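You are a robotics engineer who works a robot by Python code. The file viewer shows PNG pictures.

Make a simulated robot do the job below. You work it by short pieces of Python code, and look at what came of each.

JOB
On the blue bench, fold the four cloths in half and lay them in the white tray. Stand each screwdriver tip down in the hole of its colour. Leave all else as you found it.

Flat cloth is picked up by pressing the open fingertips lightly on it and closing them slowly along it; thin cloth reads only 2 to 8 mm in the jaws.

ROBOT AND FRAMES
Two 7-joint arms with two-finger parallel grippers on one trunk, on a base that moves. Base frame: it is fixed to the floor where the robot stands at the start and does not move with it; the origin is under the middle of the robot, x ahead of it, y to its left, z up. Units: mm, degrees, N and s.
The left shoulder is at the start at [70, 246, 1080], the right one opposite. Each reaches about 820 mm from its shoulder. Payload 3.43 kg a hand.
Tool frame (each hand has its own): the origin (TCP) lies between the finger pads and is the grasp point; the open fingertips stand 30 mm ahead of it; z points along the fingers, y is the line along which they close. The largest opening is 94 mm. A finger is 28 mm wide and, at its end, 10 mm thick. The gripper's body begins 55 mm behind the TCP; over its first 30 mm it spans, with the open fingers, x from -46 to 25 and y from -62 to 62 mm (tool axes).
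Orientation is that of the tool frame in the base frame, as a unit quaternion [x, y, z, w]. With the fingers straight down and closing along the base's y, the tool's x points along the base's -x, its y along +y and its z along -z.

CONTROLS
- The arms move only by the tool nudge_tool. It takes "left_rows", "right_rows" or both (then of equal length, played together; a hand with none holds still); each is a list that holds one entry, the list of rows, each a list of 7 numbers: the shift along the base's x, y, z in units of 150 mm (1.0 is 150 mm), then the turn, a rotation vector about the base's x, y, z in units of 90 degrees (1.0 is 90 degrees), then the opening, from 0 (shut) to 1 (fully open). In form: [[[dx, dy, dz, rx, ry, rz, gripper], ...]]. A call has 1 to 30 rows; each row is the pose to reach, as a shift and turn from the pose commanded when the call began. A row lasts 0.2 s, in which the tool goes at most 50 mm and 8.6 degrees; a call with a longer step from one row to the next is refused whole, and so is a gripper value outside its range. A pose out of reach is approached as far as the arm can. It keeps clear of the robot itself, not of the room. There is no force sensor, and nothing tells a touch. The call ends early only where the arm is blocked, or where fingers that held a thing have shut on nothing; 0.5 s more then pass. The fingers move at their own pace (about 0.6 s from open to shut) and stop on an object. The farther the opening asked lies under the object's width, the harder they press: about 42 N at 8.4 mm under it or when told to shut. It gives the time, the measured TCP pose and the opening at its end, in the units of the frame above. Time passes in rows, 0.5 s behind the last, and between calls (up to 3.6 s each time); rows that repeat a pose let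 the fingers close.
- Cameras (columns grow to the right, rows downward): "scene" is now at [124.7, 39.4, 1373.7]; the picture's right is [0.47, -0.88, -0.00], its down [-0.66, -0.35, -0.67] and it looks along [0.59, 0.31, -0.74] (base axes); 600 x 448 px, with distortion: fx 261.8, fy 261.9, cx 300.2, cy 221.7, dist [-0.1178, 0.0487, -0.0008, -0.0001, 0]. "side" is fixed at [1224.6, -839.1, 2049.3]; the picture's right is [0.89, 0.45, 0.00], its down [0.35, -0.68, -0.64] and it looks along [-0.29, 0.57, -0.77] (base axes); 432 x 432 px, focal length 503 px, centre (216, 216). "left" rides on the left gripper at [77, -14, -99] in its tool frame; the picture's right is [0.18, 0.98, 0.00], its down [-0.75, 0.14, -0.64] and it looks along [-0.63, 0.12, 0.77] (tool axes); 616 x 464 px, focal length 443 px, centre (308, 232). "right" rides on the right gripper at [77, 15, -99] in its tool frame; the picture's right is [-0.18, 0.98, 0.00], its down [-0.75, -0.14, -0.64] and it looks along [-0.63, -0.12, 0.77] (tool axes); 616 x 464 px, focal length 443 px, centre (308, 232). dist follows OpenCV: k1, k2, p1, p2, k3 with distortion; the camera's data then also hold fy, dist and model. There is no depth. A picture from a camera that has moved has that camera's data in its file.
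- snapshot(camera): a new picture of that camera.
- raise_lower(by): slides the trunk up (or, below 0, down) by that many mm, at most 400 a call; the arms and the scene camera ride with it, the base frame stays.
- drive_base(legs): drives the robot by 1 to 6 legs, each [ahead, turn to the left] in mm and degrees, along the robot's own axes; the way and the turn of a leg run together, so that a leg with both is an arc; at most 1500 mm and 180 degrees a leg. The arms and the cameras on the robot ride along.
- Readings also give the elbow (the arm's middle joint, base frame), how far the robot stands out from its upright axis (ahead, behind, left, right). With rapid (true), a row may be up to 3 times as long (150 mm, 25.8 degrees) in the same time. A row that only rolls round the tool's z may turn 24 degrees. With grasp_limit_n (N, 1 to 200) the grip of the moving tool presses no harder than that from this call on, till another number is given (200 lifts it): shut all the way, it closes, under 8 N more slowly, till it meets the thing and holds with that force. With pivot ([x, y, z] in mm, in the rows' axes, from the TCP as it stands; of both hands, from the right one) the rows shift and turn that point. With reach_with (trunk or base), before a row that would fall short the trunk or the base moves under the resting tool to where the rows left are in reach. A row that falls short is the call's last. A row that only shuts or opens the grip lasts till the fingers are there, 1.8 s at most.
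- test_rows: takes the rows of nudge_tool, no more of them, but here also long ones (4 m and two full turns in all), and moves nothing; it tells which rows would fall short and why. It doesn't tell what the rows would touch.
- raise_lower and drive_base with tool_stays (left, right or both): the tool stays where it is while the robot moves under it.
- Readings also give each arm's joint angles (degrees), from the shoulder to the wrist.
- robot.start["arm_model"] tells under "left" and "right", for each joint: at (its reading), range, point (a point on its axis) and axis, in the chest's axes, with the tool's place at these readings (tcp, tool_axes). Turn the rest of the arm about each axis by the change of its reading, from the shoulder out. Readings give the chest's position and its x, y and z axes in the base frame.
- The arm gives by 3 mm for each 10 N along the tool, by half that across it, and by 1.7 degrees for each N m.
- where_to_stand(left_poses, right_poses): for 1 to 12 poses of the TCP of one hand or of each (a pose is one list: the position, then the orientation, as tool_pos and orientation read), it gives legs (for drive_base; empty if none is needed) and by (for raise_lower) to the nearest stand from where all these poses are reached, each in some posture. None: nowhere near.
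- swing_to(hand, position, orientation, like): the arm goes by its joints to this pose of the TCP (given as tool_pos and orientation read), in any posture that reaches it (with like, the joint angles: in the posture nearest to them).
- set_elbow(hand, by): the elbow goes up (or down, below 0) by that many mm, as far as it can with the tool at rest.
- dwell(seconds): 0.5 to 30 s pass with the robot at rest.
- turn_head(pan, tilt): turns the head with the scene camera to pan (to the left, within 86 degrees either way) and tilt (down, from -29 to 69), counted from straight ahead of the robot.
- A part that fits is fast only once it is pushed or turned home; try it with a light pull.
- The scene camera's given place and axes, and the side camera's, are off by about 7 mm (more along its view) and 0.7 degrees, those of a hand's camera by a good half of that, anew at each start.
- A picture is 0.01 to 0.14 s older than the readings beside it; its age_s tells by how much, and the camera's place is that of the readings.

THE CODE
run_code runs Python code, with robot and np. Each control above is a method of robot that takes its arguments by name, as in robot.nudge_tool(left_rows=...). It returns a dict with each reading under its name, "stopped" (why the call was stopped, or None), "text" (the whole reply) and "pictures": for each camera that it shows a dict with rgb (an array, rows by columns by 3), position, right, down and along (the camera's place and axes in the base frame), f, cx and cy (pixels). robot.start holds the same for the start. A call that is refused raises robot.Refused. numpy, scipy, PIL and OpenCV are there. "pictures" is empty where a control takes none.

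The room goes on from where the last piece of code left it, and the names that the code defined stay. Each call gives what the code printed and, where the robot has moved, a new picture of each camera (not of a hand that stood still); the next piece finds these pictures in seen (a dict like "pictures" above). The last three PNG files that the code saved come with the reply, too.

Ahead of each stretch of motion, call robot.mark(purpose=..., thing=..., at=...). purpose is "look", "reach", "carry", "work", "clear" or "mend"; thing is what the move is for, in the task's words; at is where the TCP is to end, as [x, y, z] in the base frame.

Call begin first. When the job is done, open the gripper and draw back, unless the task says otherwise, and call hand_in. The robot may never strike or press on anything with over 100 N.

Request:
begin()

```text
The code runs in /workdir/runs/start0.
clock: 0.0
left_tool_pos: [389.8, 457.8, 1036.4]
left_orientation: [0.0, 1.0, 0.0, 0.0]
left_gripper_width: 94.0
left_joint angles: [156.0, -13.8, -49.1, 109.5, 51.7, -78.9, -34.7]
left_elbow: [204.0, 199.0, 1334.0]
right_tool_pos: [513.5, -410.9, 981.3]
right_orientation: [-0.001, 1.0, 0.0, 0.0]
right_gripper_width: 94.0
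right_joint angles: [148.6, 2.1, -24.9, 90.8, 32.3, -70.7, -9.5]
right_elbow: [244.0, -269.0, 1313.0]
trunk travel left (down, up): [-660.0, 180.0]
robot x, y, heading: [-0.3, 0.7, -0.1]
stands out: [560.0, 270.0, 520.0, 470.0]
chest position: [0.2, -0.1, 1080.3]
chest axes: [[1.0, 0.0, -0.0002], [0.0, 1.0, 0.0001], [0.0002, -0.0001, 1.0]]
head pan, tilt: [27.9, 48.0]
at 0 s; pictures: scene, right, left, side
```

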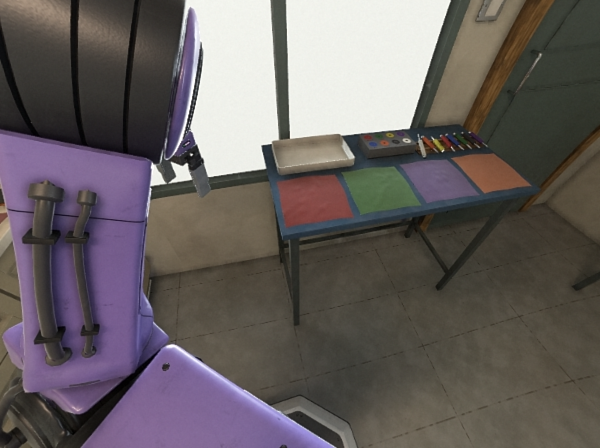

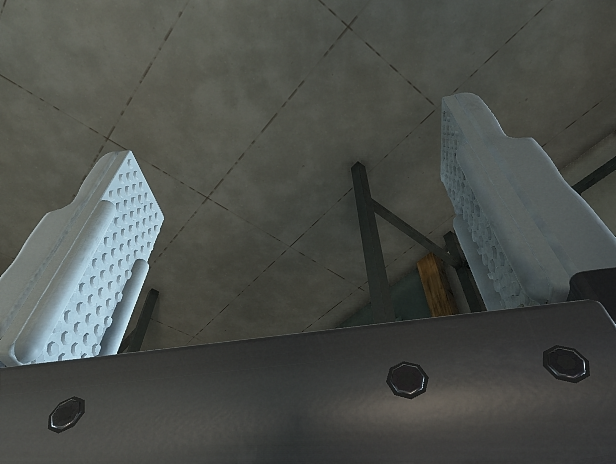

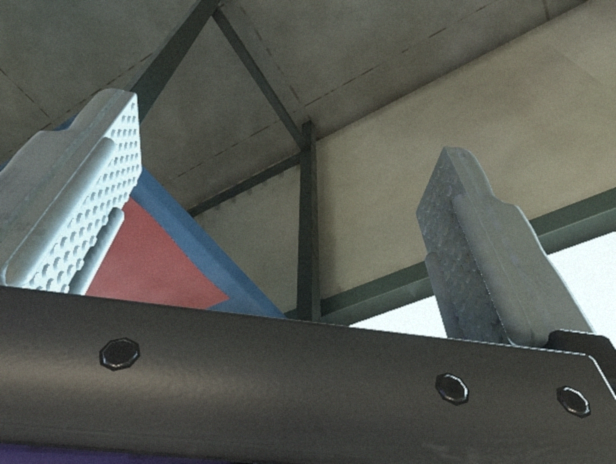

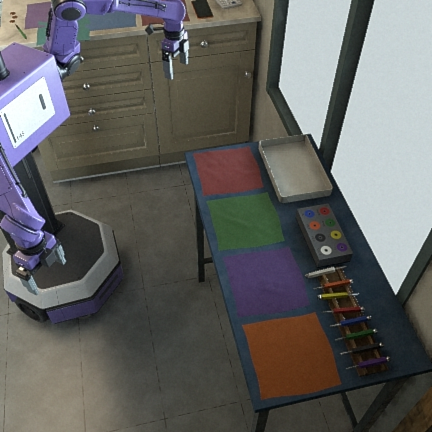

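```python
import cv2, json
from PIL import Image
S=robot.start
print(S.keys())
for k,v in S.items():
    if k not in('pictures','text'): print(k,v)
for c,p in S['pictures'].items():
    print(c,{k:v for k,v in p.items() if k!='rgb'})
def save(name,img,box=None,sc=1):
    if box is not None:
        img=img[box[1]:box[3],box[0]:box[2]]
    img=cv2.resize(img,None,fx=sc,fy=sc,interpolation=cv2.INTER_CUBIC)
    Image.fromarray(img).save(name)
save('a.png',S['pictures']['scene']['rgb'],(250,110,550,260),5)
save('b.png',S['pictures']['side']['rgb'],(170,120,432,432),4)
```

```text
dict_keys(['stopped', 'text', 'clock', 'left_tool_pos', 'left_orientation', 'left_gripper_width', 'left_joint angles', 'left_elbow', 'right_tool_pos', 'right_orientation', 'right_gripper_width', 'right_joint angles', 'right_elbow', 'trunk travel left (down, up)', 'robot x, y, heading', 'stands out', 'chest position', 'chest axes', 'head pan, tilt', 'pictures', 'arm_model'])
stopped None
clock 0.0
left_tool_pos [389.8, 457.8, 1036.4]
left_orientation [0.0, 1.0, 0.0, 0.0]
left_gripper_width 94.0
left_joint angles [156.0, -13.8, -49.1, 109.5, 51.7, -78.9, -34.7]
left_elbow [204.0, 199.0, 1334.0]
right_tool_pos [513.5, -410.9, 981.3]
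right_orientation [-0.001, 1.0, 0.0, 0.0]
right_gripper_width 94.0
right_joint angles [148.6, 2.1, -24.9, 90.8, 32.3, -70.7, -9.5]
right_elbow [244.0, -269.0, 1313.0]
trunk travel left (down, up) [-660.0, 180.0]
robot x, y, heading [-0.3, 0.7, -0.1]
stands out [560.0, 270.0, 520.0, 470.0]
chest position [0.2, -0.1, 1080.3]
chest axes [[1.0, 0.0, -0.0002], [0.0, 1.0, 0.0001], [0.0002, -0.0001, 1.0]]
head pan, tilt [27.9, 48.0]
arm_model {'left': {'at': [155.99, -13.76, -49.08, 109.54, 51.7, -78.95, -34.67], 'range': [[-66.0, 170.0], [-23.0, 147.0], [-147.0, 147.0], [2.0, 144.0], [-164.0, 164.0], [-164.0, 164.0], [-172.0, 172.0]], 'point': [[69.8, 177.2, 0.1], [69.8, 246.4, 0.1], [104.1, 225.7, 77.1], [204.1, 199.3, 253.9], [275.4, 282.4, 235.7], [389.3, 457.8, 146.2], [389.3, 457.9, 91.2]], 'axis': [[0.0, -1.0, 0.0001], [-0.9135, 0.0, 0.4067], [-0.3951, 0.2378, -0.8873], [-0.6269, 0.6363, 0.4496], [-0.5007, -0.7712, 0.3932], [0.4916, -0.7127, 0.5004], [-0.0009, -0.0003, 1.0]], 'slides': [False, False, False, False, False, False, False], 'tcp': [389.4, 457.9, -43.8], 'tool_axes': [[-1.0, 0.0006, -0.0009], [0.0006, 1.0, 0.0003], [0.0009, 0.0003, -1.0]]}, 'right': {'at': [148.56, 2.07, -24.87, 90.76, 32.3, -70.73, -9.49], 'range': [[-66.0, 170.0], [-23.0, 147.0], [-147.0, 147.0], [2.0, 144.0], [-164.0, 164.0], [-164.0, 164.0], [-172.0, 172.0]], 'point': [[69.8, -177.0, 0.1], [69.8, -246.2, 0.1], [115.0, -249.3, 74.2], [243.4, -269.1, 232.6], [340.4, -315.3, 204.5], [513.1, -410.7, 91.3], [513.1, -410.8, 36.3]], 'axis': [[0.0, -1.0, 0.0001], [0.8533, 0.0, -0.5214], [0.5211, -0.0361, 0.8527], [0.3759, 0.9067, -0.1914], [0.7592, -0.4198, -0.4973], [-0.1412, -0.8543, -0.5002], [0.0004, 0.0, -1.0]], 'slides': [False, False, False, False, False, False, False], 'tcp': [513.2, -410.8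, -98.7], 'tool_axes': [[-1.0, -0.0015, -0.0004], [-0.0015, 1.0, 0.0], [0.0004, 0.0, -1.0]]}}
scene {'position': array([ 124.7,   39.4, 1373.7]), 'right': array([ 4.681e-01, -8.837e-01, -2.000e-04]), 'down': array([-0.6566, -0.3477, -0.6693]), 'along': array([ 0.5914,  0.3134, -0.743 ]), 'f': 261.8, 'cx': 300.2, 'cy': 221.7, 'fy': 261.9, 'dist': array([-1.178e-01,  4.870e-02, -8.000e-04, -1.000e-04,  0.000e+00]), 'model': 'radial', 'age_s': 0.027}
right {'position': array([ 436.8, -397.5, 1080.6]), 'right': array([ 1.812e-01,  9.835e-01, -3.000e-04]), 'down': array([ 0.7535, -0.1387,  0.6427]), 'along': array([ 0.632 , -0.1166, -0.7661]), 'f': 442.7, 'cx': 308.0, 'cy': 232.0, 'age_s': 0.05}
left {'position': array([ 312.7,  442.6, 1135.5]), 'right': array([-1.850e-01,  9.827e-01, -3.000e-04]), 'down': array([0.7526, 0.1419, 0.6431]), 'along': array([ 0.632 ,  0.1187, -0.7658]), 'f': 442.7, 'cx': 308.0, 'cy': 232.0, 'age_s': 0.02}
side {'position': array([1224.6, -839.1, 2049.3]), 'right': array([0.8909, 0.4541, 0.    ]), 'down': array([ 0.3476, -0.6819, -0.6436]), 'along': array([-0.2923,  0.5734, -0.7654]), 'f': 503.1, 'cx': 216.0, 'cy': 216.0, 'age_s': 0.037}
at 0 s; pictures: a.png, b.png
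```

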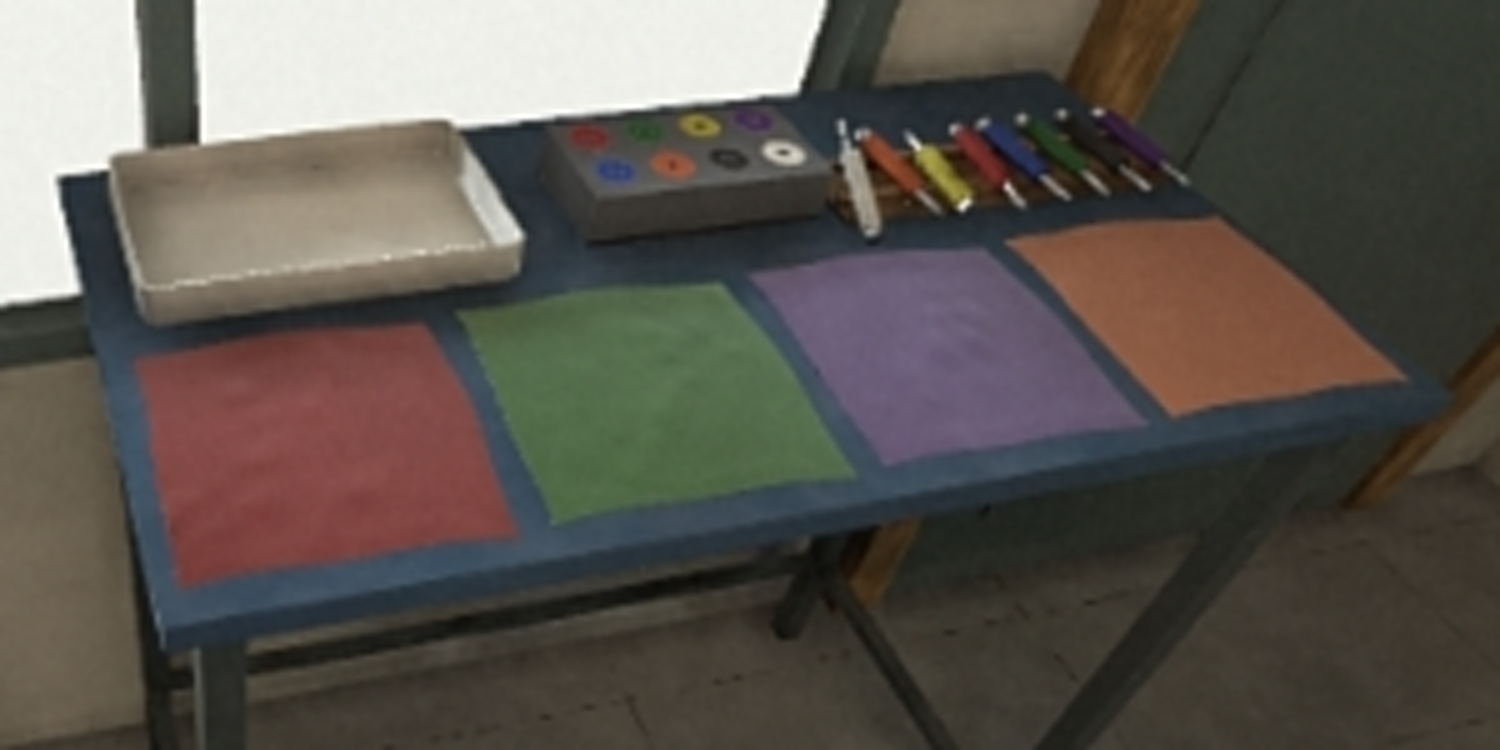

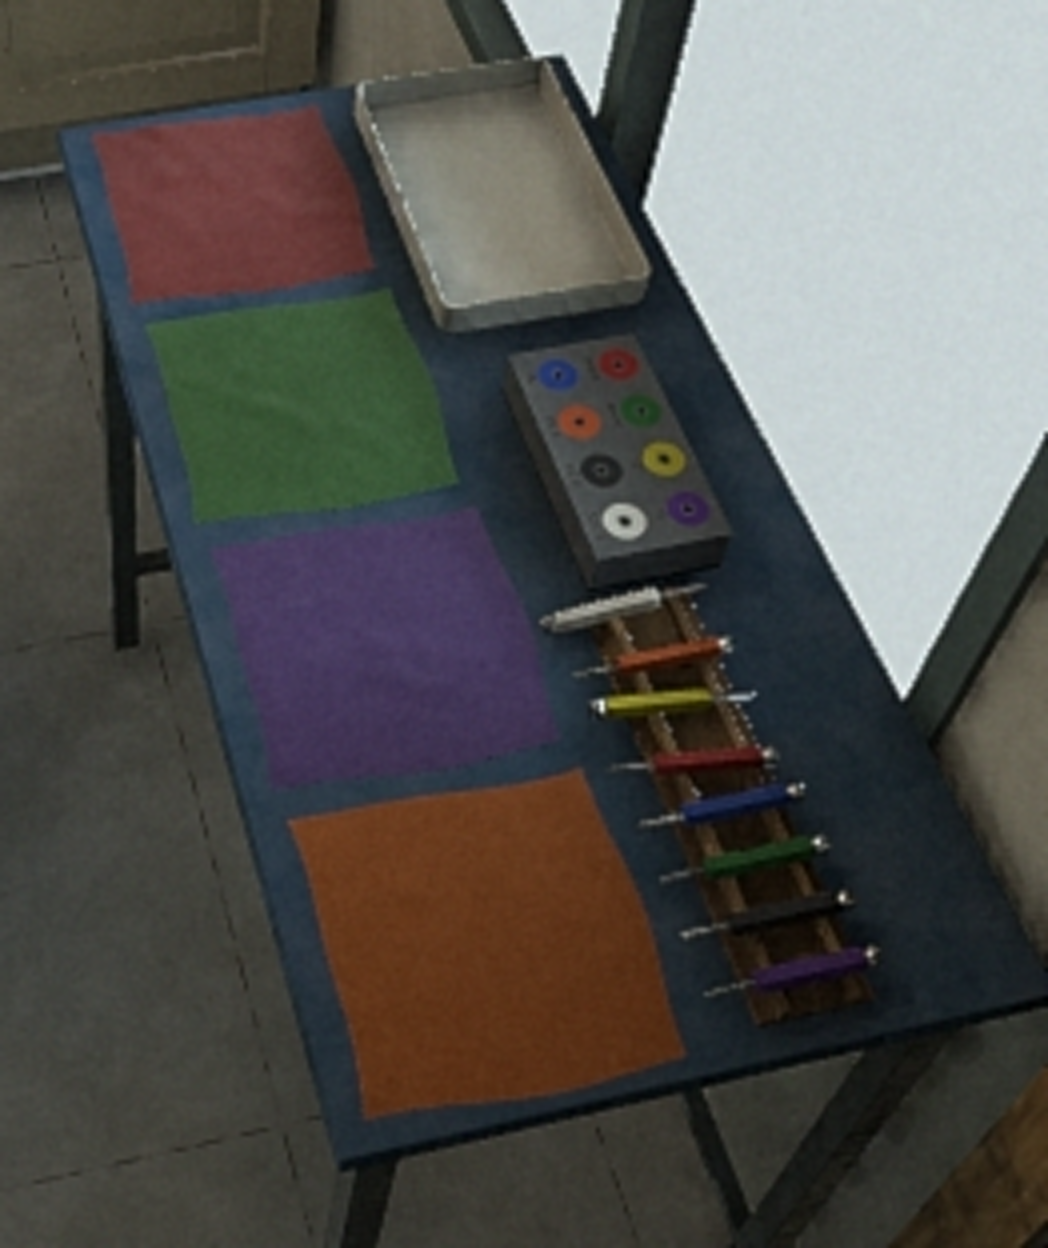

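```python
from scipy.spatial.transform import Rotation as Rot, Slerp
from scipy.optimize import least_squares
np.set_printoptions(precision=1,suppress=True,linewidth=160)
def Kof(p): return np.array([[p['f'],0,p['cx']],[0,p.get('fy',p['f']),p['cy']],[0,0,1.]])
def camR(p): return np.array([p['right'],p['down'],p['along']],float)
def ray(p,uv):
    uv=np.array(uv,float).reshape(-1,1,2)
    d=p.get('dist',None)
    if d is not None:
        n=cv2.undistortPointsIter(uv,Kof(p),np.array(d,float),None,None,(cv2.TERM_CRITERIA_COUNT|cv2.TERM_CRITERIA_EPS,100,1e-9)).reshape(-1,2)
    else:
        n=(uv.reshape(-1,2)-[p['cx'],p['cy']])/p['f']
    v=np.c_[n,np.ones(len(n))]@camR(p)
    v/=np.linalg.norm(v,axis=1,keepdims=True)
    return v if len(v)>1 else v[0]
def onz(p,uv,z):
    v=np.atleast_2d(ray(p,uv)); o=np.array(p['position'],float)
    P=o+v*((z-o[2])/v[:,2:3])
    return P if len(P)>1 else P[0]
def proj(p,P):
    P=np.atleast_2d(np.array(P,float))
    c=(P-np.array(p['position']))@camR(p).T
    d=p.get('dist',None)
    uv,_=cv2.projectPoints(c,np.zeros(3),np.zeros(3),Kof(p),np.array(d,float) if d is not None else np.zeros(5))
    uv=uv.reshape(-1,2)
    return uv if len(uv)>1 else uv[0]
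def tri(obs):
    A=np.zeros((3,3));b=np.zeros(3)
    for p,uv in obs:
        v=ray(p,uv);M=np.eye(3)-np.outer(v,v);A+=M;b+=M@np.array(p['position'])
    P=np.linalg.solve(A,b)
    return P,[round(float(np.linalg.norm(proj(p,P)-uv)),2) for p,uv in obs]
sc0=S['pictures']['scene'];sd0=S['pictures']['side']
def A(x,y): return (250+(x+.5)/5-.5,110+(y+.5)/5-.5)
def B(x,y): return (170+(x+.5)/4-.5,120+(y+.5)/4-.5)
pts={'bench NL':(A(163,632),B(60,130)),'bench NR':(A(1455,394),B(340,1160)),'bench FL':(A(58,178),B(562,56)),
'red NL':(A(180,588),B(94,136)),'red NR':(A(518,535),B(134,302)),'red FL':(A(135,360),B(319,107)),'red FR':(A(424,324),B(373,266)),
'grn NL':(A(553,524),B(148,325)),'grn NR':(A(857,475),B(197,522)),'grn FL':(A(457,314),B(390,290)),'grn FR':(A(722,283),B(458,483)),
'pur NL':(A(886,464),B(214,549)),'pur NR':(A(1150,424),B(273,787)),'pur FL':(A(748,274),B(476,508)),'pur FR':(A(985,249),B(558,739)),
'org NL':(A(1172,416),B(290,821)),'org NR':(A(1410,378),B(365,1117)),'org FL':(A(1003,242),B(582,769)),'org FR':(A(1216,218),B(686,1055)),
'h blue':(A(615,171),B(558,374)),'h red':(A(587,137),B(618,364)),'h org':(A(672,164),B(579,421)),'h grn':(A(645,131),B(641,410)),
'h blk':(A(729,158),B(601,469)),'h yel':(A(700,125),B(664,458)),'h wht':(A(783,153),B(625,521)),'h pur':(A(754,120),B(688,508)),
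'tray NL':(A(140,288),B(358,88)),'tray NR':(A(526,243),B(440,312)),'tray FL':(A(108,157),B(548,58)),'tray FR':(A(450,119),B(652,276)),
'cap pur':(A(1098,113),B(871,955)),'tip pur':(A(1188,184),B(705,993)),'cap wht':(A(872,236),B(545,623)),'tip wht':(A(841,120),B(706,587)),
}
T0={}
for k,(a,b) in pts.items():
    P,e=tri([(sc0,a),(sd0,b)]);T0[k]=P;print(k,P,e)
```

```text
bench NL [510.7 304.5 804. ] [1.91, 1.5]
bench NR [1116.3 -409.6  804.6] [1.6, 2.09]
bench FL [878.8 619.2 798.9] [0.09, 0.12]
red NL [542.4 311.5 804.8] [1.66, 1.35]
red NR [670.  150.6 806.7] [0.8, 0.73]
red FL [706.8 441.6 803.3] [1.03, 0.99]
red FR [831.5 279.4 806.5] [0.64, 0.69]
grn NL [691.2 135.3 804. ] [0.77, 0.72]
grn NR [819.8 -26.3 807.3] [0.11, 0.14]
grn FL [854.9 263.  804.8] [0.41, 0.46]
grn FR [982.9 101.3 805.3] [0.13, 0.12]
pur NL [842.  -41.8 805.4] [0.14, 0.17]
pur NR [ 969.1 -202.7  807.2] [0.4, 0.44]
pur FL [1004.3   86.2  804.8] [0.27, 0.3]
pur FR [1131.4  -75.3  805.5] [0.6, 0.79]
org NL [ 990.3 -218.6  804.1] [0.6, 0.7]
org NR [1119.1 -379.8  806.2] [1.33, 1.75]
org FL [1154.5  -88.2  802.5] [0.64, 0.87]
org FR [1283.6 -250.   803.3] [1.14, 1.78]
h blue [1020.7  204.1  848.4] [0.11, 0.1]
h red [1059.1  237.6  847.3] [0.37, 0.43]
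h org [1051.7  167.5  848.4] [0.32, 0.36]
h grn [1090.5  199.9  848.1] [0.29, 0.33]
h blk [1082.4  130.5  848.9] [0.3, 0.35]
h yel [1121.4  162.9  848.5] [0.38, 0.47]
h wht [1114.5   94.2  847.3] [0.42, 0.52]
h pur [1152.3  125.9  848.4] [0.4, 0.51]
tray NL [740.1 453.4 834.5] [0.01, 0.03]
tray NR [910.6 234.1 837.7] [0.51, 0.54]
tray FL [878.2 568.2 833.6] [0.44, 0.49]
tray FR [1050.9  349.4  837.1] [0.1, 0.1]
cap pur [1368.1 -142.4  825.8] [1.24, 2.06]
tip pur [1280.7 -216.8  826.5] [1.12, 1.73]
cap wht [1090.     8.5  812.3] [0.83, 1.06]
tip wht [1185.9   62.2  850.6] [0.42, 0.55]
at 0 s; pictures: none, as the robot has not moved
```

```python
TH=np.radians(40.3)
U=np.array([np.cos(TH),np.sin(TH),0]);V=np.array([-np.sin(TH),np.cos(TH),0]);Z=np.array([0,0,1.])
RB=np.c_[U,V,Z]
def W(u,v=None,z=None):
    if v is None: return np.asarray(u,float)@RB.T
    return RB@np.array([u,v,z],float)
def Bn(P): return np.asarray(P,float)@RB
for k,P in T0.items(): print(k,Bn(P))
def ortho(p,z,ur,vr,s=1.0,grid=50):
    us=np.arange(ur[1],ur[0],-1/s);vs=np.arange(vr[1],vr[0],-1/s)
    vv,uu=np.meshgrid(vs,us)
    P=W(np.c_[uu.ravel(),vv.ravel(),np.full(uu.size,z)])
    c=(P-p['position'])@camR(p).T
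    x=c[:,0]/c[:,2];y=c[:,1]/c[:,2]
    d=p.get('dist',None)
    if d is not None:
        r2=x*x+y*y;k=1+d[0]*r2+d[1]*r2*r2+d[4]*r2**3
        x,y=x*k+2*d[2]*x*y+d[3]*(r2+2*x*x),y*k+d[2]*(r2+2*y*y)+2*d[3]*x*y
    mx=(x*p['f']+p['cx']);my=(y*p.get('fy',p['f'])+p['cy'])
    mx[c[:,2]<=1]=-99
    im=cv2.remap(p['rgb'],mx.reshape(uu.shape).astype(np.float32),my.reshape(uu.shape).astype(np.float32),cv2.INTER_CUBIC)
    if grid:
        for u in np.arange(np.ceil(ur[0]/grid)*grid,ur[1],grid):
            r=int(round((ur[1]-u)*s));cv2.line(im,(0,r),(12,r),(255,255,0),1);cv2.putText(im,str(int(u)),(14,r+4),0,0.4,(255,255,0),1)
            for v in np.arange(np.ceil(vr[0]/grid)*grid,vr[1],grid):
                cv2.drawMarker(im,(int(round((vr[1]-v)*s)),r),(255,255,0),0,5,1)
        for v in np.arange(np.ceil(vr[0]/grid)*grid,vr[1],grid):
            c_=int(round((vr[1]-v)*s));cv2.line(im,(c_,0),(c_,10),(255,255,0),1);cv2.putText(im,str(int(v)),(c_-16,22),0,0.4,(255,255,0),1)
    return im
save('a.png',ortho(sd0,805,(540,1130),(-1100,-40),1.4))
save('b.png',ortho(sc0,805,(540,1130),(-1100,-40),1.4))
save('c.png',sd0['rgb'],(285,195,405,385),8)
```

```text
bench NL [586.5 -98.1 804. ]
bench NR [  586.5 -1034.4   804.6]
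bench FL [1070.7  -96.2  798.9]
red NL [ 615.1 -113.3  804.8]
red NR [ 608.4 -318.4  806.7]
red FL [ 824.7 -120.3  803.3]
red FR [ 814.9 -324.8  806.5]
grn NL [ 614.7 -343.8  804. ]
grn NR [ 608.2 -550.3  807.3]
grn FL [ 822.1 -352.3  804.8]
grn FR [ 815.2 -558.5  805.3]
pur NL [ 615.1 -576.5  805.4]
pur NR [ 608.  -781.4  807.2]
pur FL [ 821.7 -583.9  804.8]
pur FR [ 814.2 -789.2  805.5]
org NL [ 613.9 -807.2  804.1]
org NR [  607.8 -1013.4   806.2]
org FL [ 823.4 -814.   802.5]
org FR [  817.3 -1020.9   803.3]
h blue [ 910.4 -504.5  848.4]
h red [ 961.4 -503.8  847.3]
h org [ 910.4 -552.4  848.4]
h grn [ 961.  -552.9  848.1]
h blk [ 909.9 -600.6  848.9]
h yel [ 960.6 -601.   848.5]
h wht [ 910.9 -649.   847.3]
h pur [ 960.3 -649.2  848.4]
tray NL [ 857.7 -132.9  834.5]
tray NR [ 845.9 -410.5  837.7]
tray FL [1037.2 -134.7  833.6]
tray FR [1027.4 -413.2  837.1]
cap pur [ 951.4 -993.5  825.8]
tip pur [ 836.5 -993.7  826.5]
cap wht [ 836.8 -698.5  812.3]
tip wht [ 944.7 -719.6  850.6]
at 0 s; pictures: a.png, b.png, c.png
```

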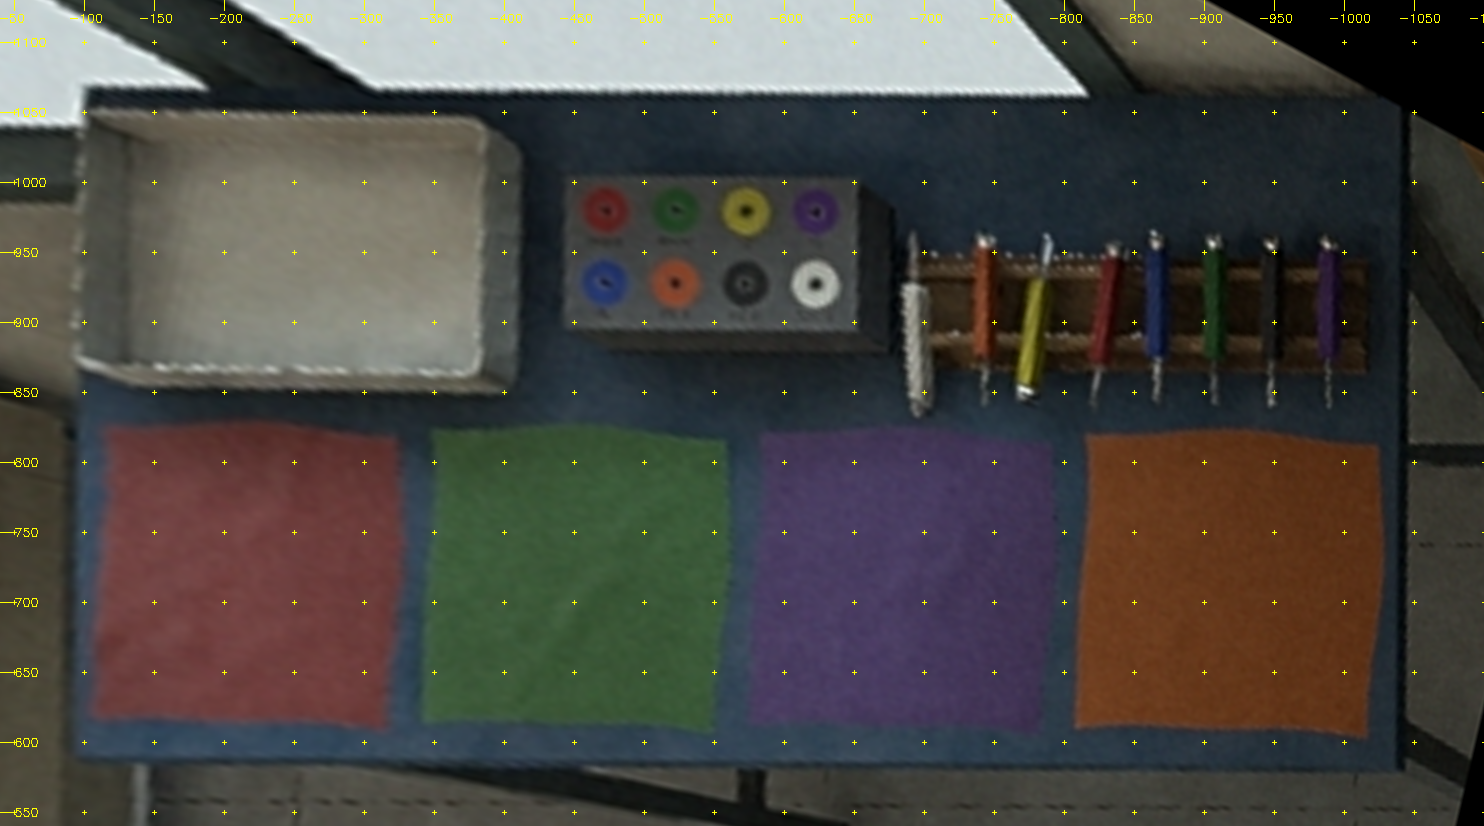

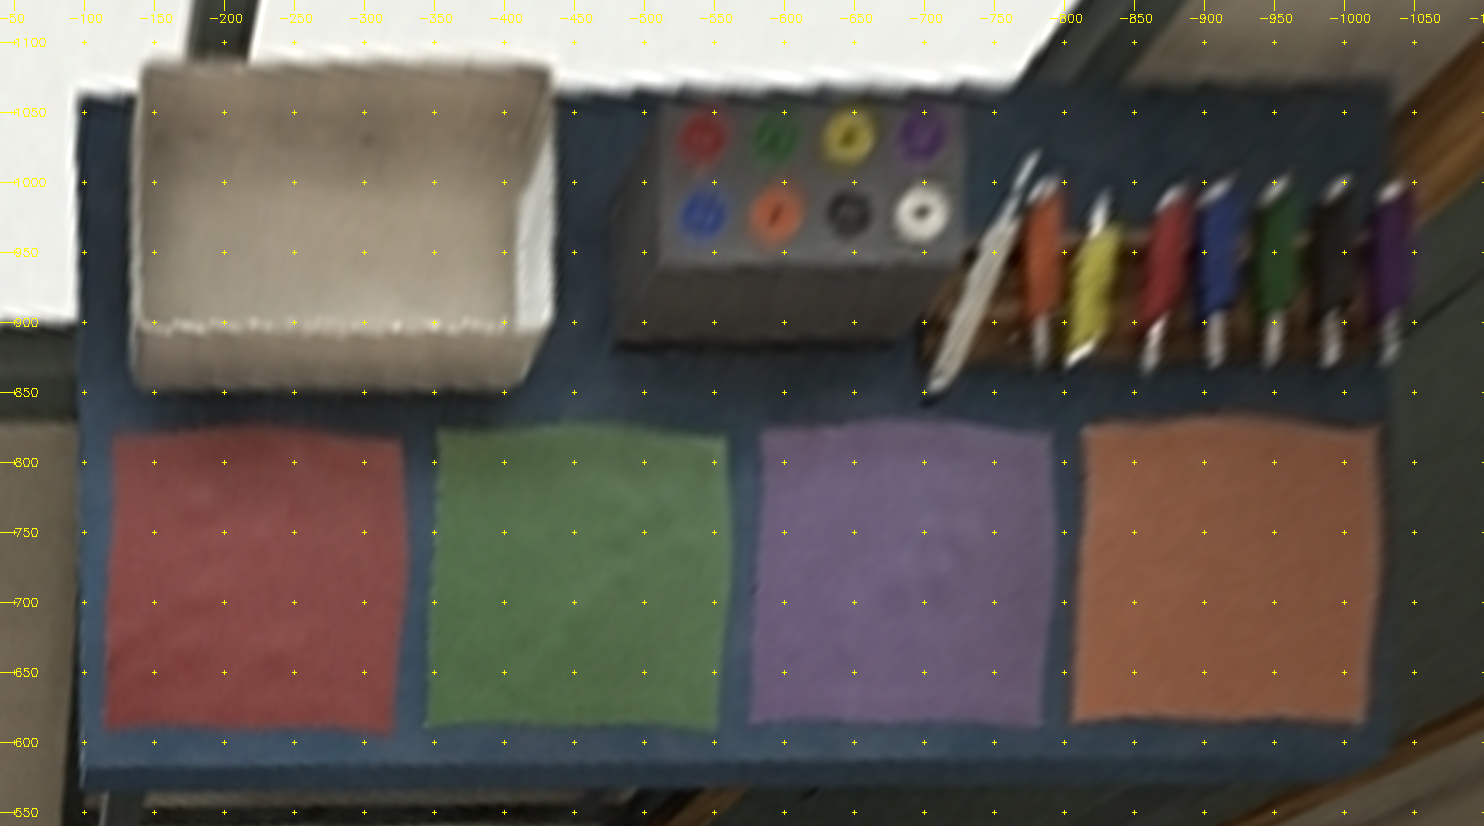

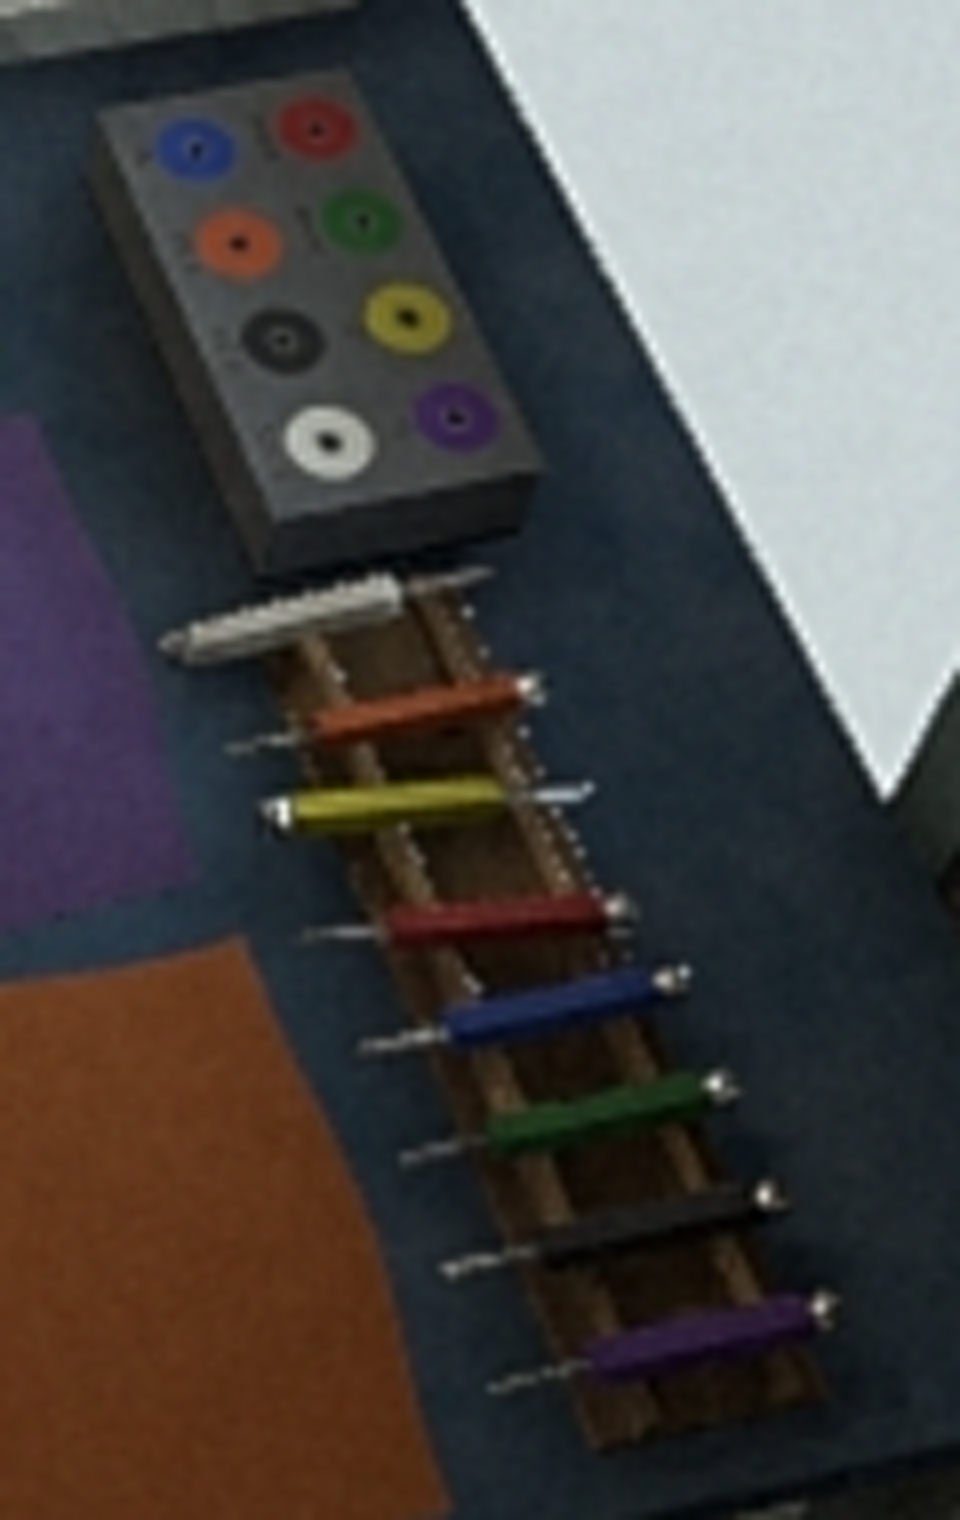

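```python
save('a.png',sc0['rgb'],(130,0,600,448),3)
save('b.png',sd0['rgb'],None,3)
print(Bn(onz(sc0,[(155,276),(220,267),(275,257)],0)))
print(Bn(onz(sc0,[(297,324),(437,289),(407,237),(281,262)],0)))
l0=S['pictures']['left']
print(Bn(onz(l0,[(320,124),(450,65),(580,3),(308,124)],0)))
```

```text
[[1081.7  652.1    0. ]
 [1067.3  249.7    0. ]
 [1070.4  -96.1    0. ]]
[[ 621.  -143.     0. ]
 [ 632.3 -990.8    0. ]
 [1034.8 -998.5    0. ]
 [1025.4 -126.8    0. ]]
[[1029.  -113.7    0. ]
 [1049.7  251.7    0. ]
 [1060.4  560.7    0. ]
 [1012.5 -142.7    0. ]]
at 0 s; pictures: a.png, b.png
```

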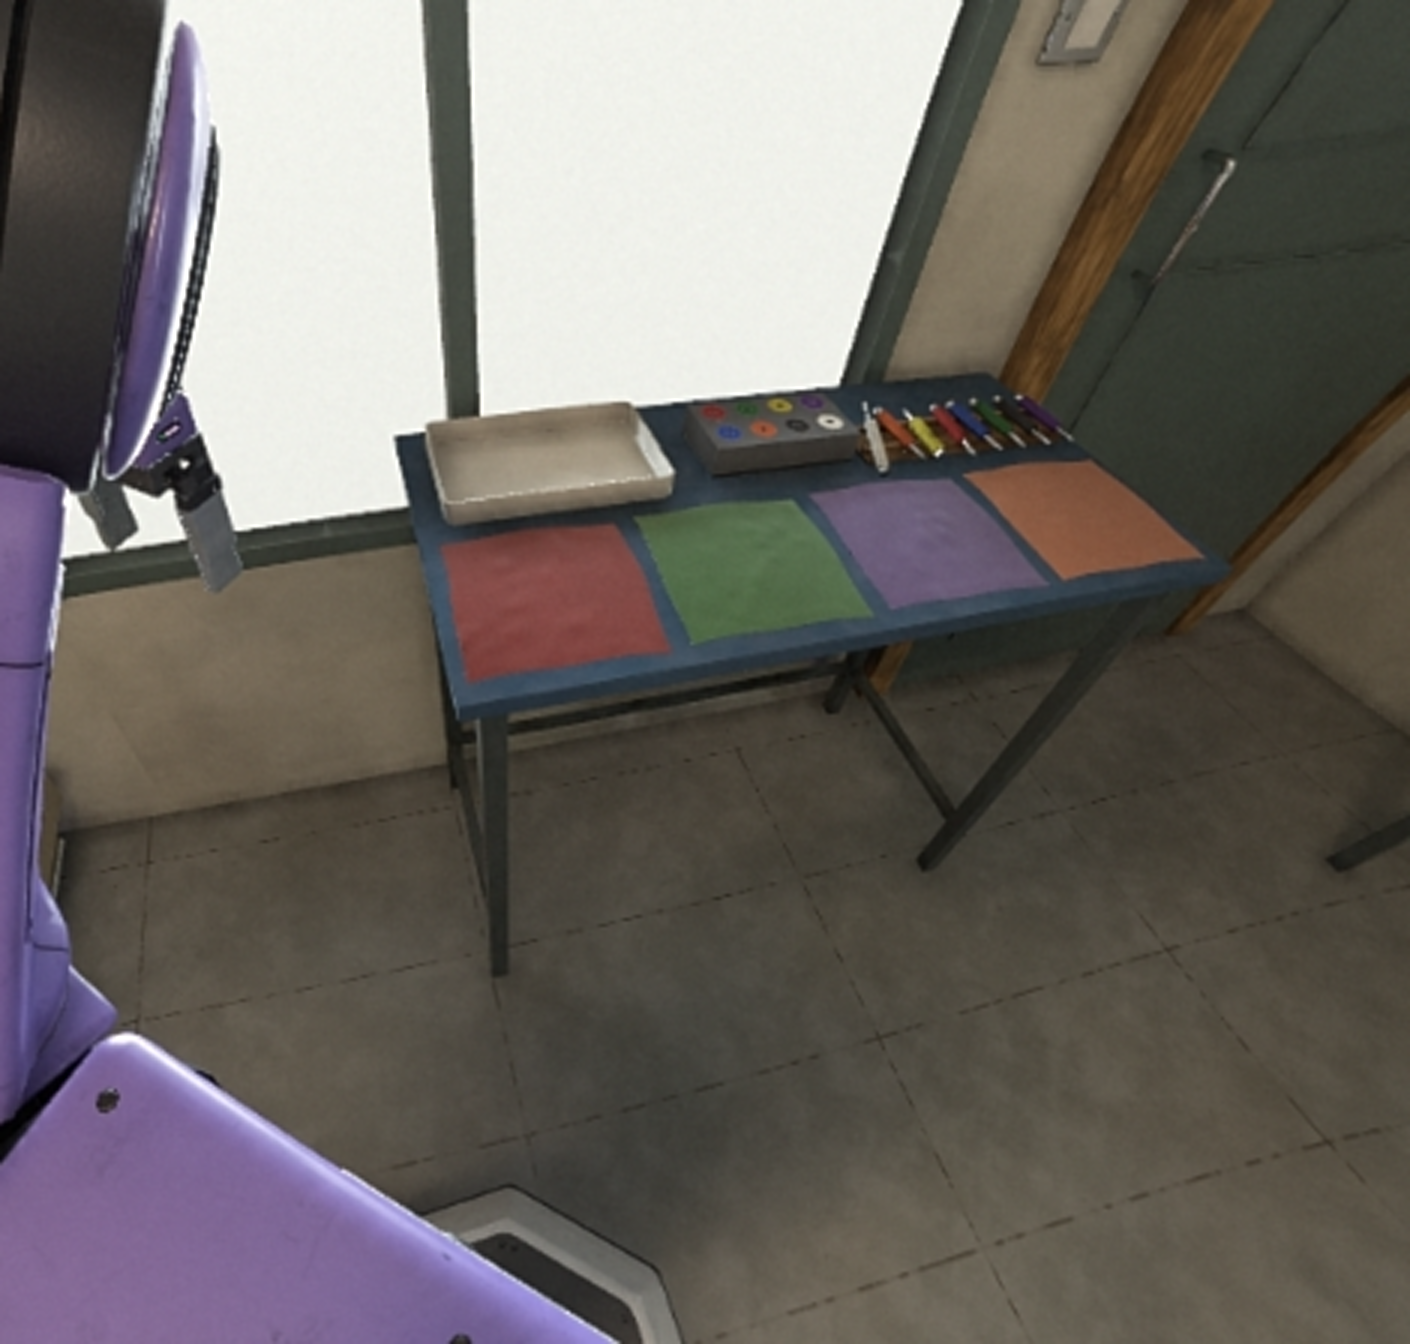

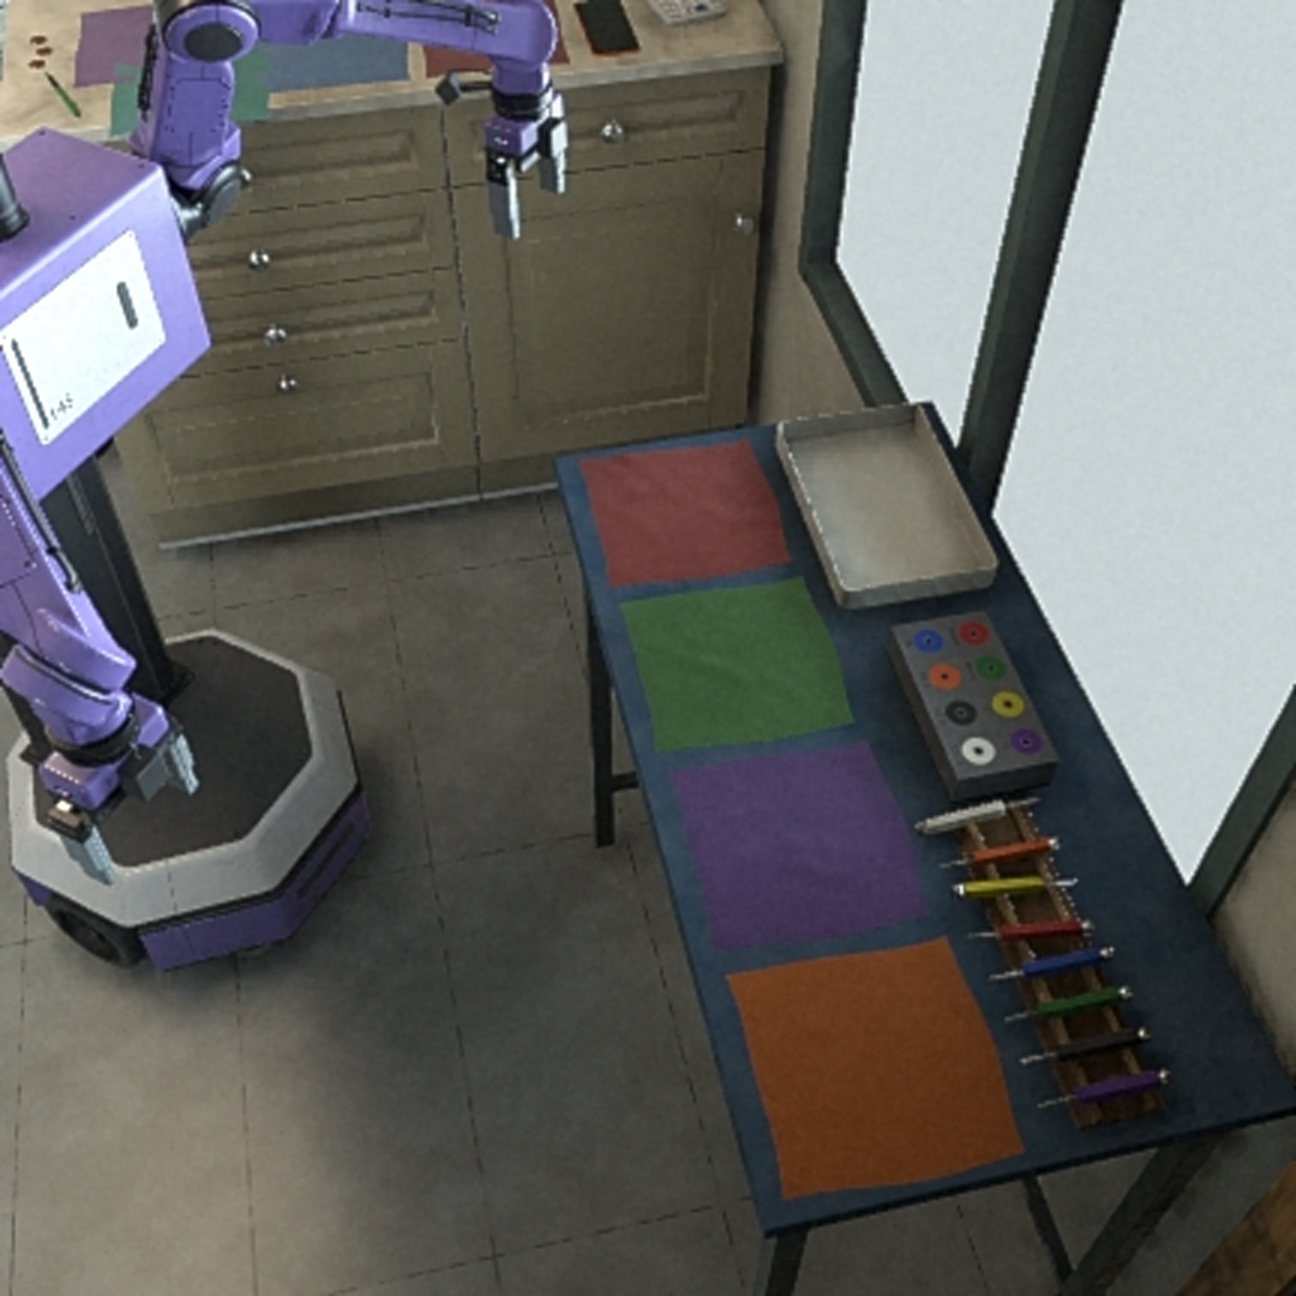

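```python
AM=S['arm_model']
def fk(h,q,full=False):
    m=AM[h];R=np.eye(3);t=np.zeros(3);P=[];Ax=[]
    for i in range(7):
        a=np.array(m['axis'][i]);a=a/np.linalg.norm(a);p=np.array(m['point'][i])
        P.append(R@p+t);Ax.append(R@a)
        Ri=Rot.from_rotvec(a*np.radians(q[i]-m['at'][i])).as_matrix()
        t=R@(p-Ri@p)+t;R=R@Ri
    tcp=R@np.array(m['tcp'])+t;Rt=R@np.array(m['tool_axes']).T
    return (tcp,Rt,np.array(P),np.array(Ax)) if full else (tcp,Rt)
def Rz(d): return Rot.from_euler('z',d,degrees=True).as_matrix()
def Ry(d): return Rot.from_euler('y',d,degrees=True).as_matrix()
def Rx(d): return Rot.from_euler('x',d,degrees=True).as_matrix()
def ik(h,p,R,q0,it=60,wn=0.1):
    q=np.array(q0,float);rg=np.array(AM[h]['range']);mid=rg.mean(1);hw=(rg[:,1]-rg[:,0])/2
    for k in range(it):
        t,Rt,P,Ax=fk(h,q,True)
        e=np.r_[(p-t),200*Rot.from_matrix(R@Rt.T).as_rotvec()]
        J=np.r_[np.cross(Ax,t-P).T,200*Ax.T]
        if np.linalg.norm(e)<0.05 and k>5: break
        en=np.linalg.norm(e)
        if en>60:e=e*60/en
        Ji=J.T@np.linalg.inv(J@J.T+25*np.eye(6))
        s=(q-mid)/hw
        g=-wn*np.sign(s)*np.maximum(np.abs(s)-0.75,0)*2
        dq=Ji@e+(np.eye(7)-np.linalg.pinv(J)@J)@g
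        q=np.clip(q+np.degrees(dq),rg[:,0]+1,rg[:,1]-1)
    t,Rt=fk(h,q)
    return q,np.linalg.norm(p-t),np.degrees(np.linalg.norm(Rot.from_matrix(R@Rt.T).as_rotvec()))
DOWN=np.array([[-1,0,0],[0,1,0],[0,0,-1.]])
def inchest(stand,p,R):
    u,v,hd,z=stand
    return Rz(-hd)@(np.array(p,float)-[u,v,z]),Rz(-hd)@R
RL=Rz(-90)@DOWN;RR=Rz(90)@DOWN
print(RL[:,0],RR[:,0])
def chain(h,stand,poses,q0,verbose=True):
    q=np.array(q0,float);out=[]
    for p,R in poses:
        pc,Rc=inchest(stand,p,R)
        t,Rt=fk(h,q);sl=Slerp([0,1],Rot.from_matrix([Rt,Rc]))
        for s in np.linspace(0,1,7)[1:]:
            q,e,a=ik(h,t+(pc-t)*s,sl(s).as_matrix(),q,it=25)
        P=fk(h,q,True)[2]
        if verbose: print(h,np.array(p),'q',q,'err %.1f %.1f'%(e,a),'elbow',Rz(stand[2])@P[3]+[stand[0],stand[1],stand[3]])
        out.append(q)
    return out
ql=S['left_joint angles'];qr=S['right_joint angles']
for st in [(330,-480,12,1080),(330,-480,0,1080)]:
    print(st)
    chain('left',st,[((715,-219+72,835),RL),((1000,-272+72,940),Ry(-20)@RL),((890,-272+72,840),Ry(-30)@RL),((715,-451+72,835),RL),((715,-683+72,835),RL),((715,-917+72,835),RL)],ql)
    chain('right',st,[((715,-219-72,835),RR),((1000,-272-72,940),Ry(-20)@RR),((890,-272-72,840),Ry(-30)@RR),((715,-451-72,835),RR),((715,-683-72,835),RR),((715,-917-72,835),RR)],qr)
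print((Ry(-30)@RL)[:,2])
```

```text
[-0.  1.  0.] [-0. -1.  0.]
(330, -480, 12, 1080)
left [ 715 -147  835] q [ 145.4   -9.2   -4.4  116.6   29.2  -35.4 -108.8] err 0.0 0.0 elbow [ 538.9 -228.8 1298.9]
left [1000 -200  940] q [121.4 -10.9  -0.3  50.6  24.2 -59.1 -80.1] err 0.0 0.0 elbow [ 610.9 -224.4 1202.7]
left [ 890 -200  840] q [134.   -5.6   6.7  98.1   9.7  -6.7 -99.7] err 0.0 0.0 elbow [ 576.  -208.4 1258.9]
left [ 715 -379  835] q [149.  -21.3  28.5 111.3  12.6 -36.9 -60.1] err 0.0 0.0 elbow [ 526.6 -307.4 1293.5]
left [ 715 -611  835] q [104.4 -22.   68.9  73.4 -44.9 -82.   11.3] err 7.5 0.9 elbow [ 622.  -303.2 1133.9]
left [ 715 -845  835] q [  77.6  -22.    88.9   33.   -66.6 -108.6   23.4] err 388.6 35.4 elbow [ 621.  -305.3 1024.5]
right [ 715 -291  835] q [131.  -21.8  42.1  86.5 -12.  -54.5  -1.5] err 0.0 0.0 elbow [ 630.3 -539.  1235.1]
right [1000 -344  940] q [112.  -11.7  39.7  39.9 -27.5 -76.6 -16.6] err 0.0 0.0 elbow [ 695.3 -574.9 1163.8]
right [ 890 -344  840] q [124.8 -14.5  33.8  83.4 -59.4 -47.1  18.3] err 0.0 0.0 elbow [ 666.7 -569.8 1217.5]
right [ 715 -523  835] q [137.9  20.7  33.7 128.4 -51.6 -47.8   7.1] err 0.0 0.0 elbow [ 666.9 -748.9 1268.8]
right [ 715 -755  835] q [169.   35.8 -18.8 139.4 -53.7 -37.8 -37.8] err 0.0 0.0 elbow [ 556.2 -864.6 1299.8]
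right [ 715 -989  835] q [ 168.3   35.4  -53.2  113.9  -10.2  -37.  -111.9] err 0.0 0.0 elbow [ 549.2 -876.2 1294.3]
(330, -480, 0, 1080)
left [ 715 -147  835] q [ 149.2   -3.   -17.2  127.5   34.   -29.9 -119.9] err 0.0 0.0 elbow [ 572.3 -239.9 1314.3]
left [1000 -200  940] q [132.2  -6.4 -13.6  72.9  35.5 -49.2 -93.6] err 0.0 0.0 elbow [ 632.8 -258.7 1252.5]
left [ 890 -200  840] q [ 140.3    6.4   -1.9  111.    26.3    1.2 -123.6] err 0.0 0.0 elbow [ 606.4 -200.3 1282.3]
left [ 715 -379  835] q [155.  -22.   18.6 123.1  31.9 -32.1 -76.5] err 0.0 0.0 elbow [ 537.2 -350.7 1308.3]
left [ 715 -611  835] q [128.6 -21.9  48.5  86.9 -19.9 -56.9  -3. ] err 0.0 0.0 elbow [ 615.5 -362.1 1227.2]
left [ 715 -845  835] q [  81.3  -22.    87.7   27.6  -63.2 -105.2   20.9] err 307.0 27.8 elbow [ 653.9 -369.6 1040. ]
right [ 715 -291  835] q [112.4 -22.   59.7  72.2 -33.9 -73.7  11.3] err 10.7 1.3 elbow [ 644.8 -593.9 1165. ]
right [1000 -344  940] q [ 93.8 -17.7  82.   21.  -64.4 -91.8 -23. ] err 86.2 2.6 elbow [ 666.4 -610.2 1093.9]
right [ 890 -344  840] q [ 94.8 -10.4  70.5  66.5 -85.6 -80.2  17.7] err 0.0 0.0 elbow [ 679.4 -646.5 1093.8]
right [ 715 -523  835] q [100.9  28.7  70.5 116.9 -62.3 -86.9  21.6] err 0.0 0.0 elbow [ 664.2 -840.8 1121.1]
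right [ 715 -755  835] q [104.6  76.   64.3 129.8 -66.3 -94.4  -8.2] err 0.0 0.0 elbow [  496.  -1000.7  1091.9]
right [ 715 -989  835] q [ 107.4   99.7   65.6  108.6  -63.6 -101.4  -48.8] err 0.0 0.0 elbow [  382.3 -1016.2  1061.8]
[ 0.5  0.  -0.9]
at 0 s; pictures: none, as the robot has not moved
```

```python
P,e=tri([(sc0,(130+125/3,1035/3)),(sd0,(165/3,168/3))]);print('chest corner',P,e)
v=ray(sd0,(208/3,342/3));o=sd0['position'];s=np.linalg.lstsq(v[:2,None],(P-o)[:2],rcond=None)[0][0];print(o+v*s)
def margin(h,q):
    rg=np.array(AM[h]['range']);return float(np.min(np.minimum(q-rg[:,0],rg[:,1]-q)))
def solve1(h,st,p,R,q0):
    pc,Rc=inchest(st,p,R)
    q,e,a=ik(h,pc,Rc,q0,it=50)
    return q,e+3*a
QL=[140,-5,0,100,20,-40,-90];QR=[140,-5,0,100,20,-40,-70]
QR=[140,-5,0,100,20,-40,-90]
for (su,sv) in [(300,-500),(340,-500),(340,-550),(380,-520)]:
  for name,vc,uc,zc,tl in [('red',-219,715,835,0),('grn',-451,715,835,0),('pur',-683,715,835,0),('org',-917,715,835,0),('tray',-272,1000,940,20)]:
    ok=[]
    for hd in range(-70,55,5):
        st=(su,sv,hd,1080)
        a,e1=solve1('left',st,(uc,vc+72,zc),Ry(-tl)@RL,QL);b,e2=solve1('right',st,(uc,vc-72,zc),Ry(-tl)@RR,QR)
        if e1<1 and e2<1 and min(margin('left',a),margin('right',b))>3 and min(a[3],b[3])>25: ok.append(hd)
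    print(su,sv,name,ok)
```

```text
chest corner [ 134.   170.5 1158.8] [13.47, 3.51]
[136.6 173.3 939.6]
300 -500 red []
300 -500 grn []
300 -500 pur []
300 -500 org []
300 -500 tray []
340 -500 red []
340 -500 grn []
340 -500 pur []
340 -500 org []
340 -500 tray []
340 -550 red []
340 -550 grn []
340 -550 pur []
340 -550 org []
340 -550 tray []
380 -520 red []
380 -520 grn []
380 -520 pur []
380 -520 org []
380 -520 tray []
at 0 s; pictures: none, as the robot has not moved
```

```python
st=(330,-480,12,1080)
print(solve1('left',st,(715,-147,835),RL,QL),solve1('right',st,(715,-291,835),RR,QR))
print(solve1('right',st,(715,-291,835),RR,[131,-21,42,86,-12,-54,-1]))
print(fk('right',QR),fk('left',QL))
```

```text
(array([145.7,  -2.8,  -1.2, 116.7,  14.8, -33.9, -98.2]), np.float64(2.880543260040185e-05)) (array([131.1, -21.9,  42. ,  86.5, -11.8, -54.4,  -1.7]), np.float64(0.01945929037861136))
(array([129.5, -20.3,  43.5,  86.5, -15.4, -55.5,   1. ]), np.float64(0.016113223934808775))
(array([ 534.5, -216.9, -224. ]), array([[ 0.1, -1. ,  0.1],
       [-1. , -0.1,  0. ],
       [-0. , -0.1, -1. ]])) (array([ 534.5,  217.1, -224. ]), array([[ 0.1,  1. ,  0.1],
       [ 1. , -0.1, -0. ],
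       [-0. ,  0.1, -1. ]]))
at 0 s; pictures: none, as the robot has not moved
```

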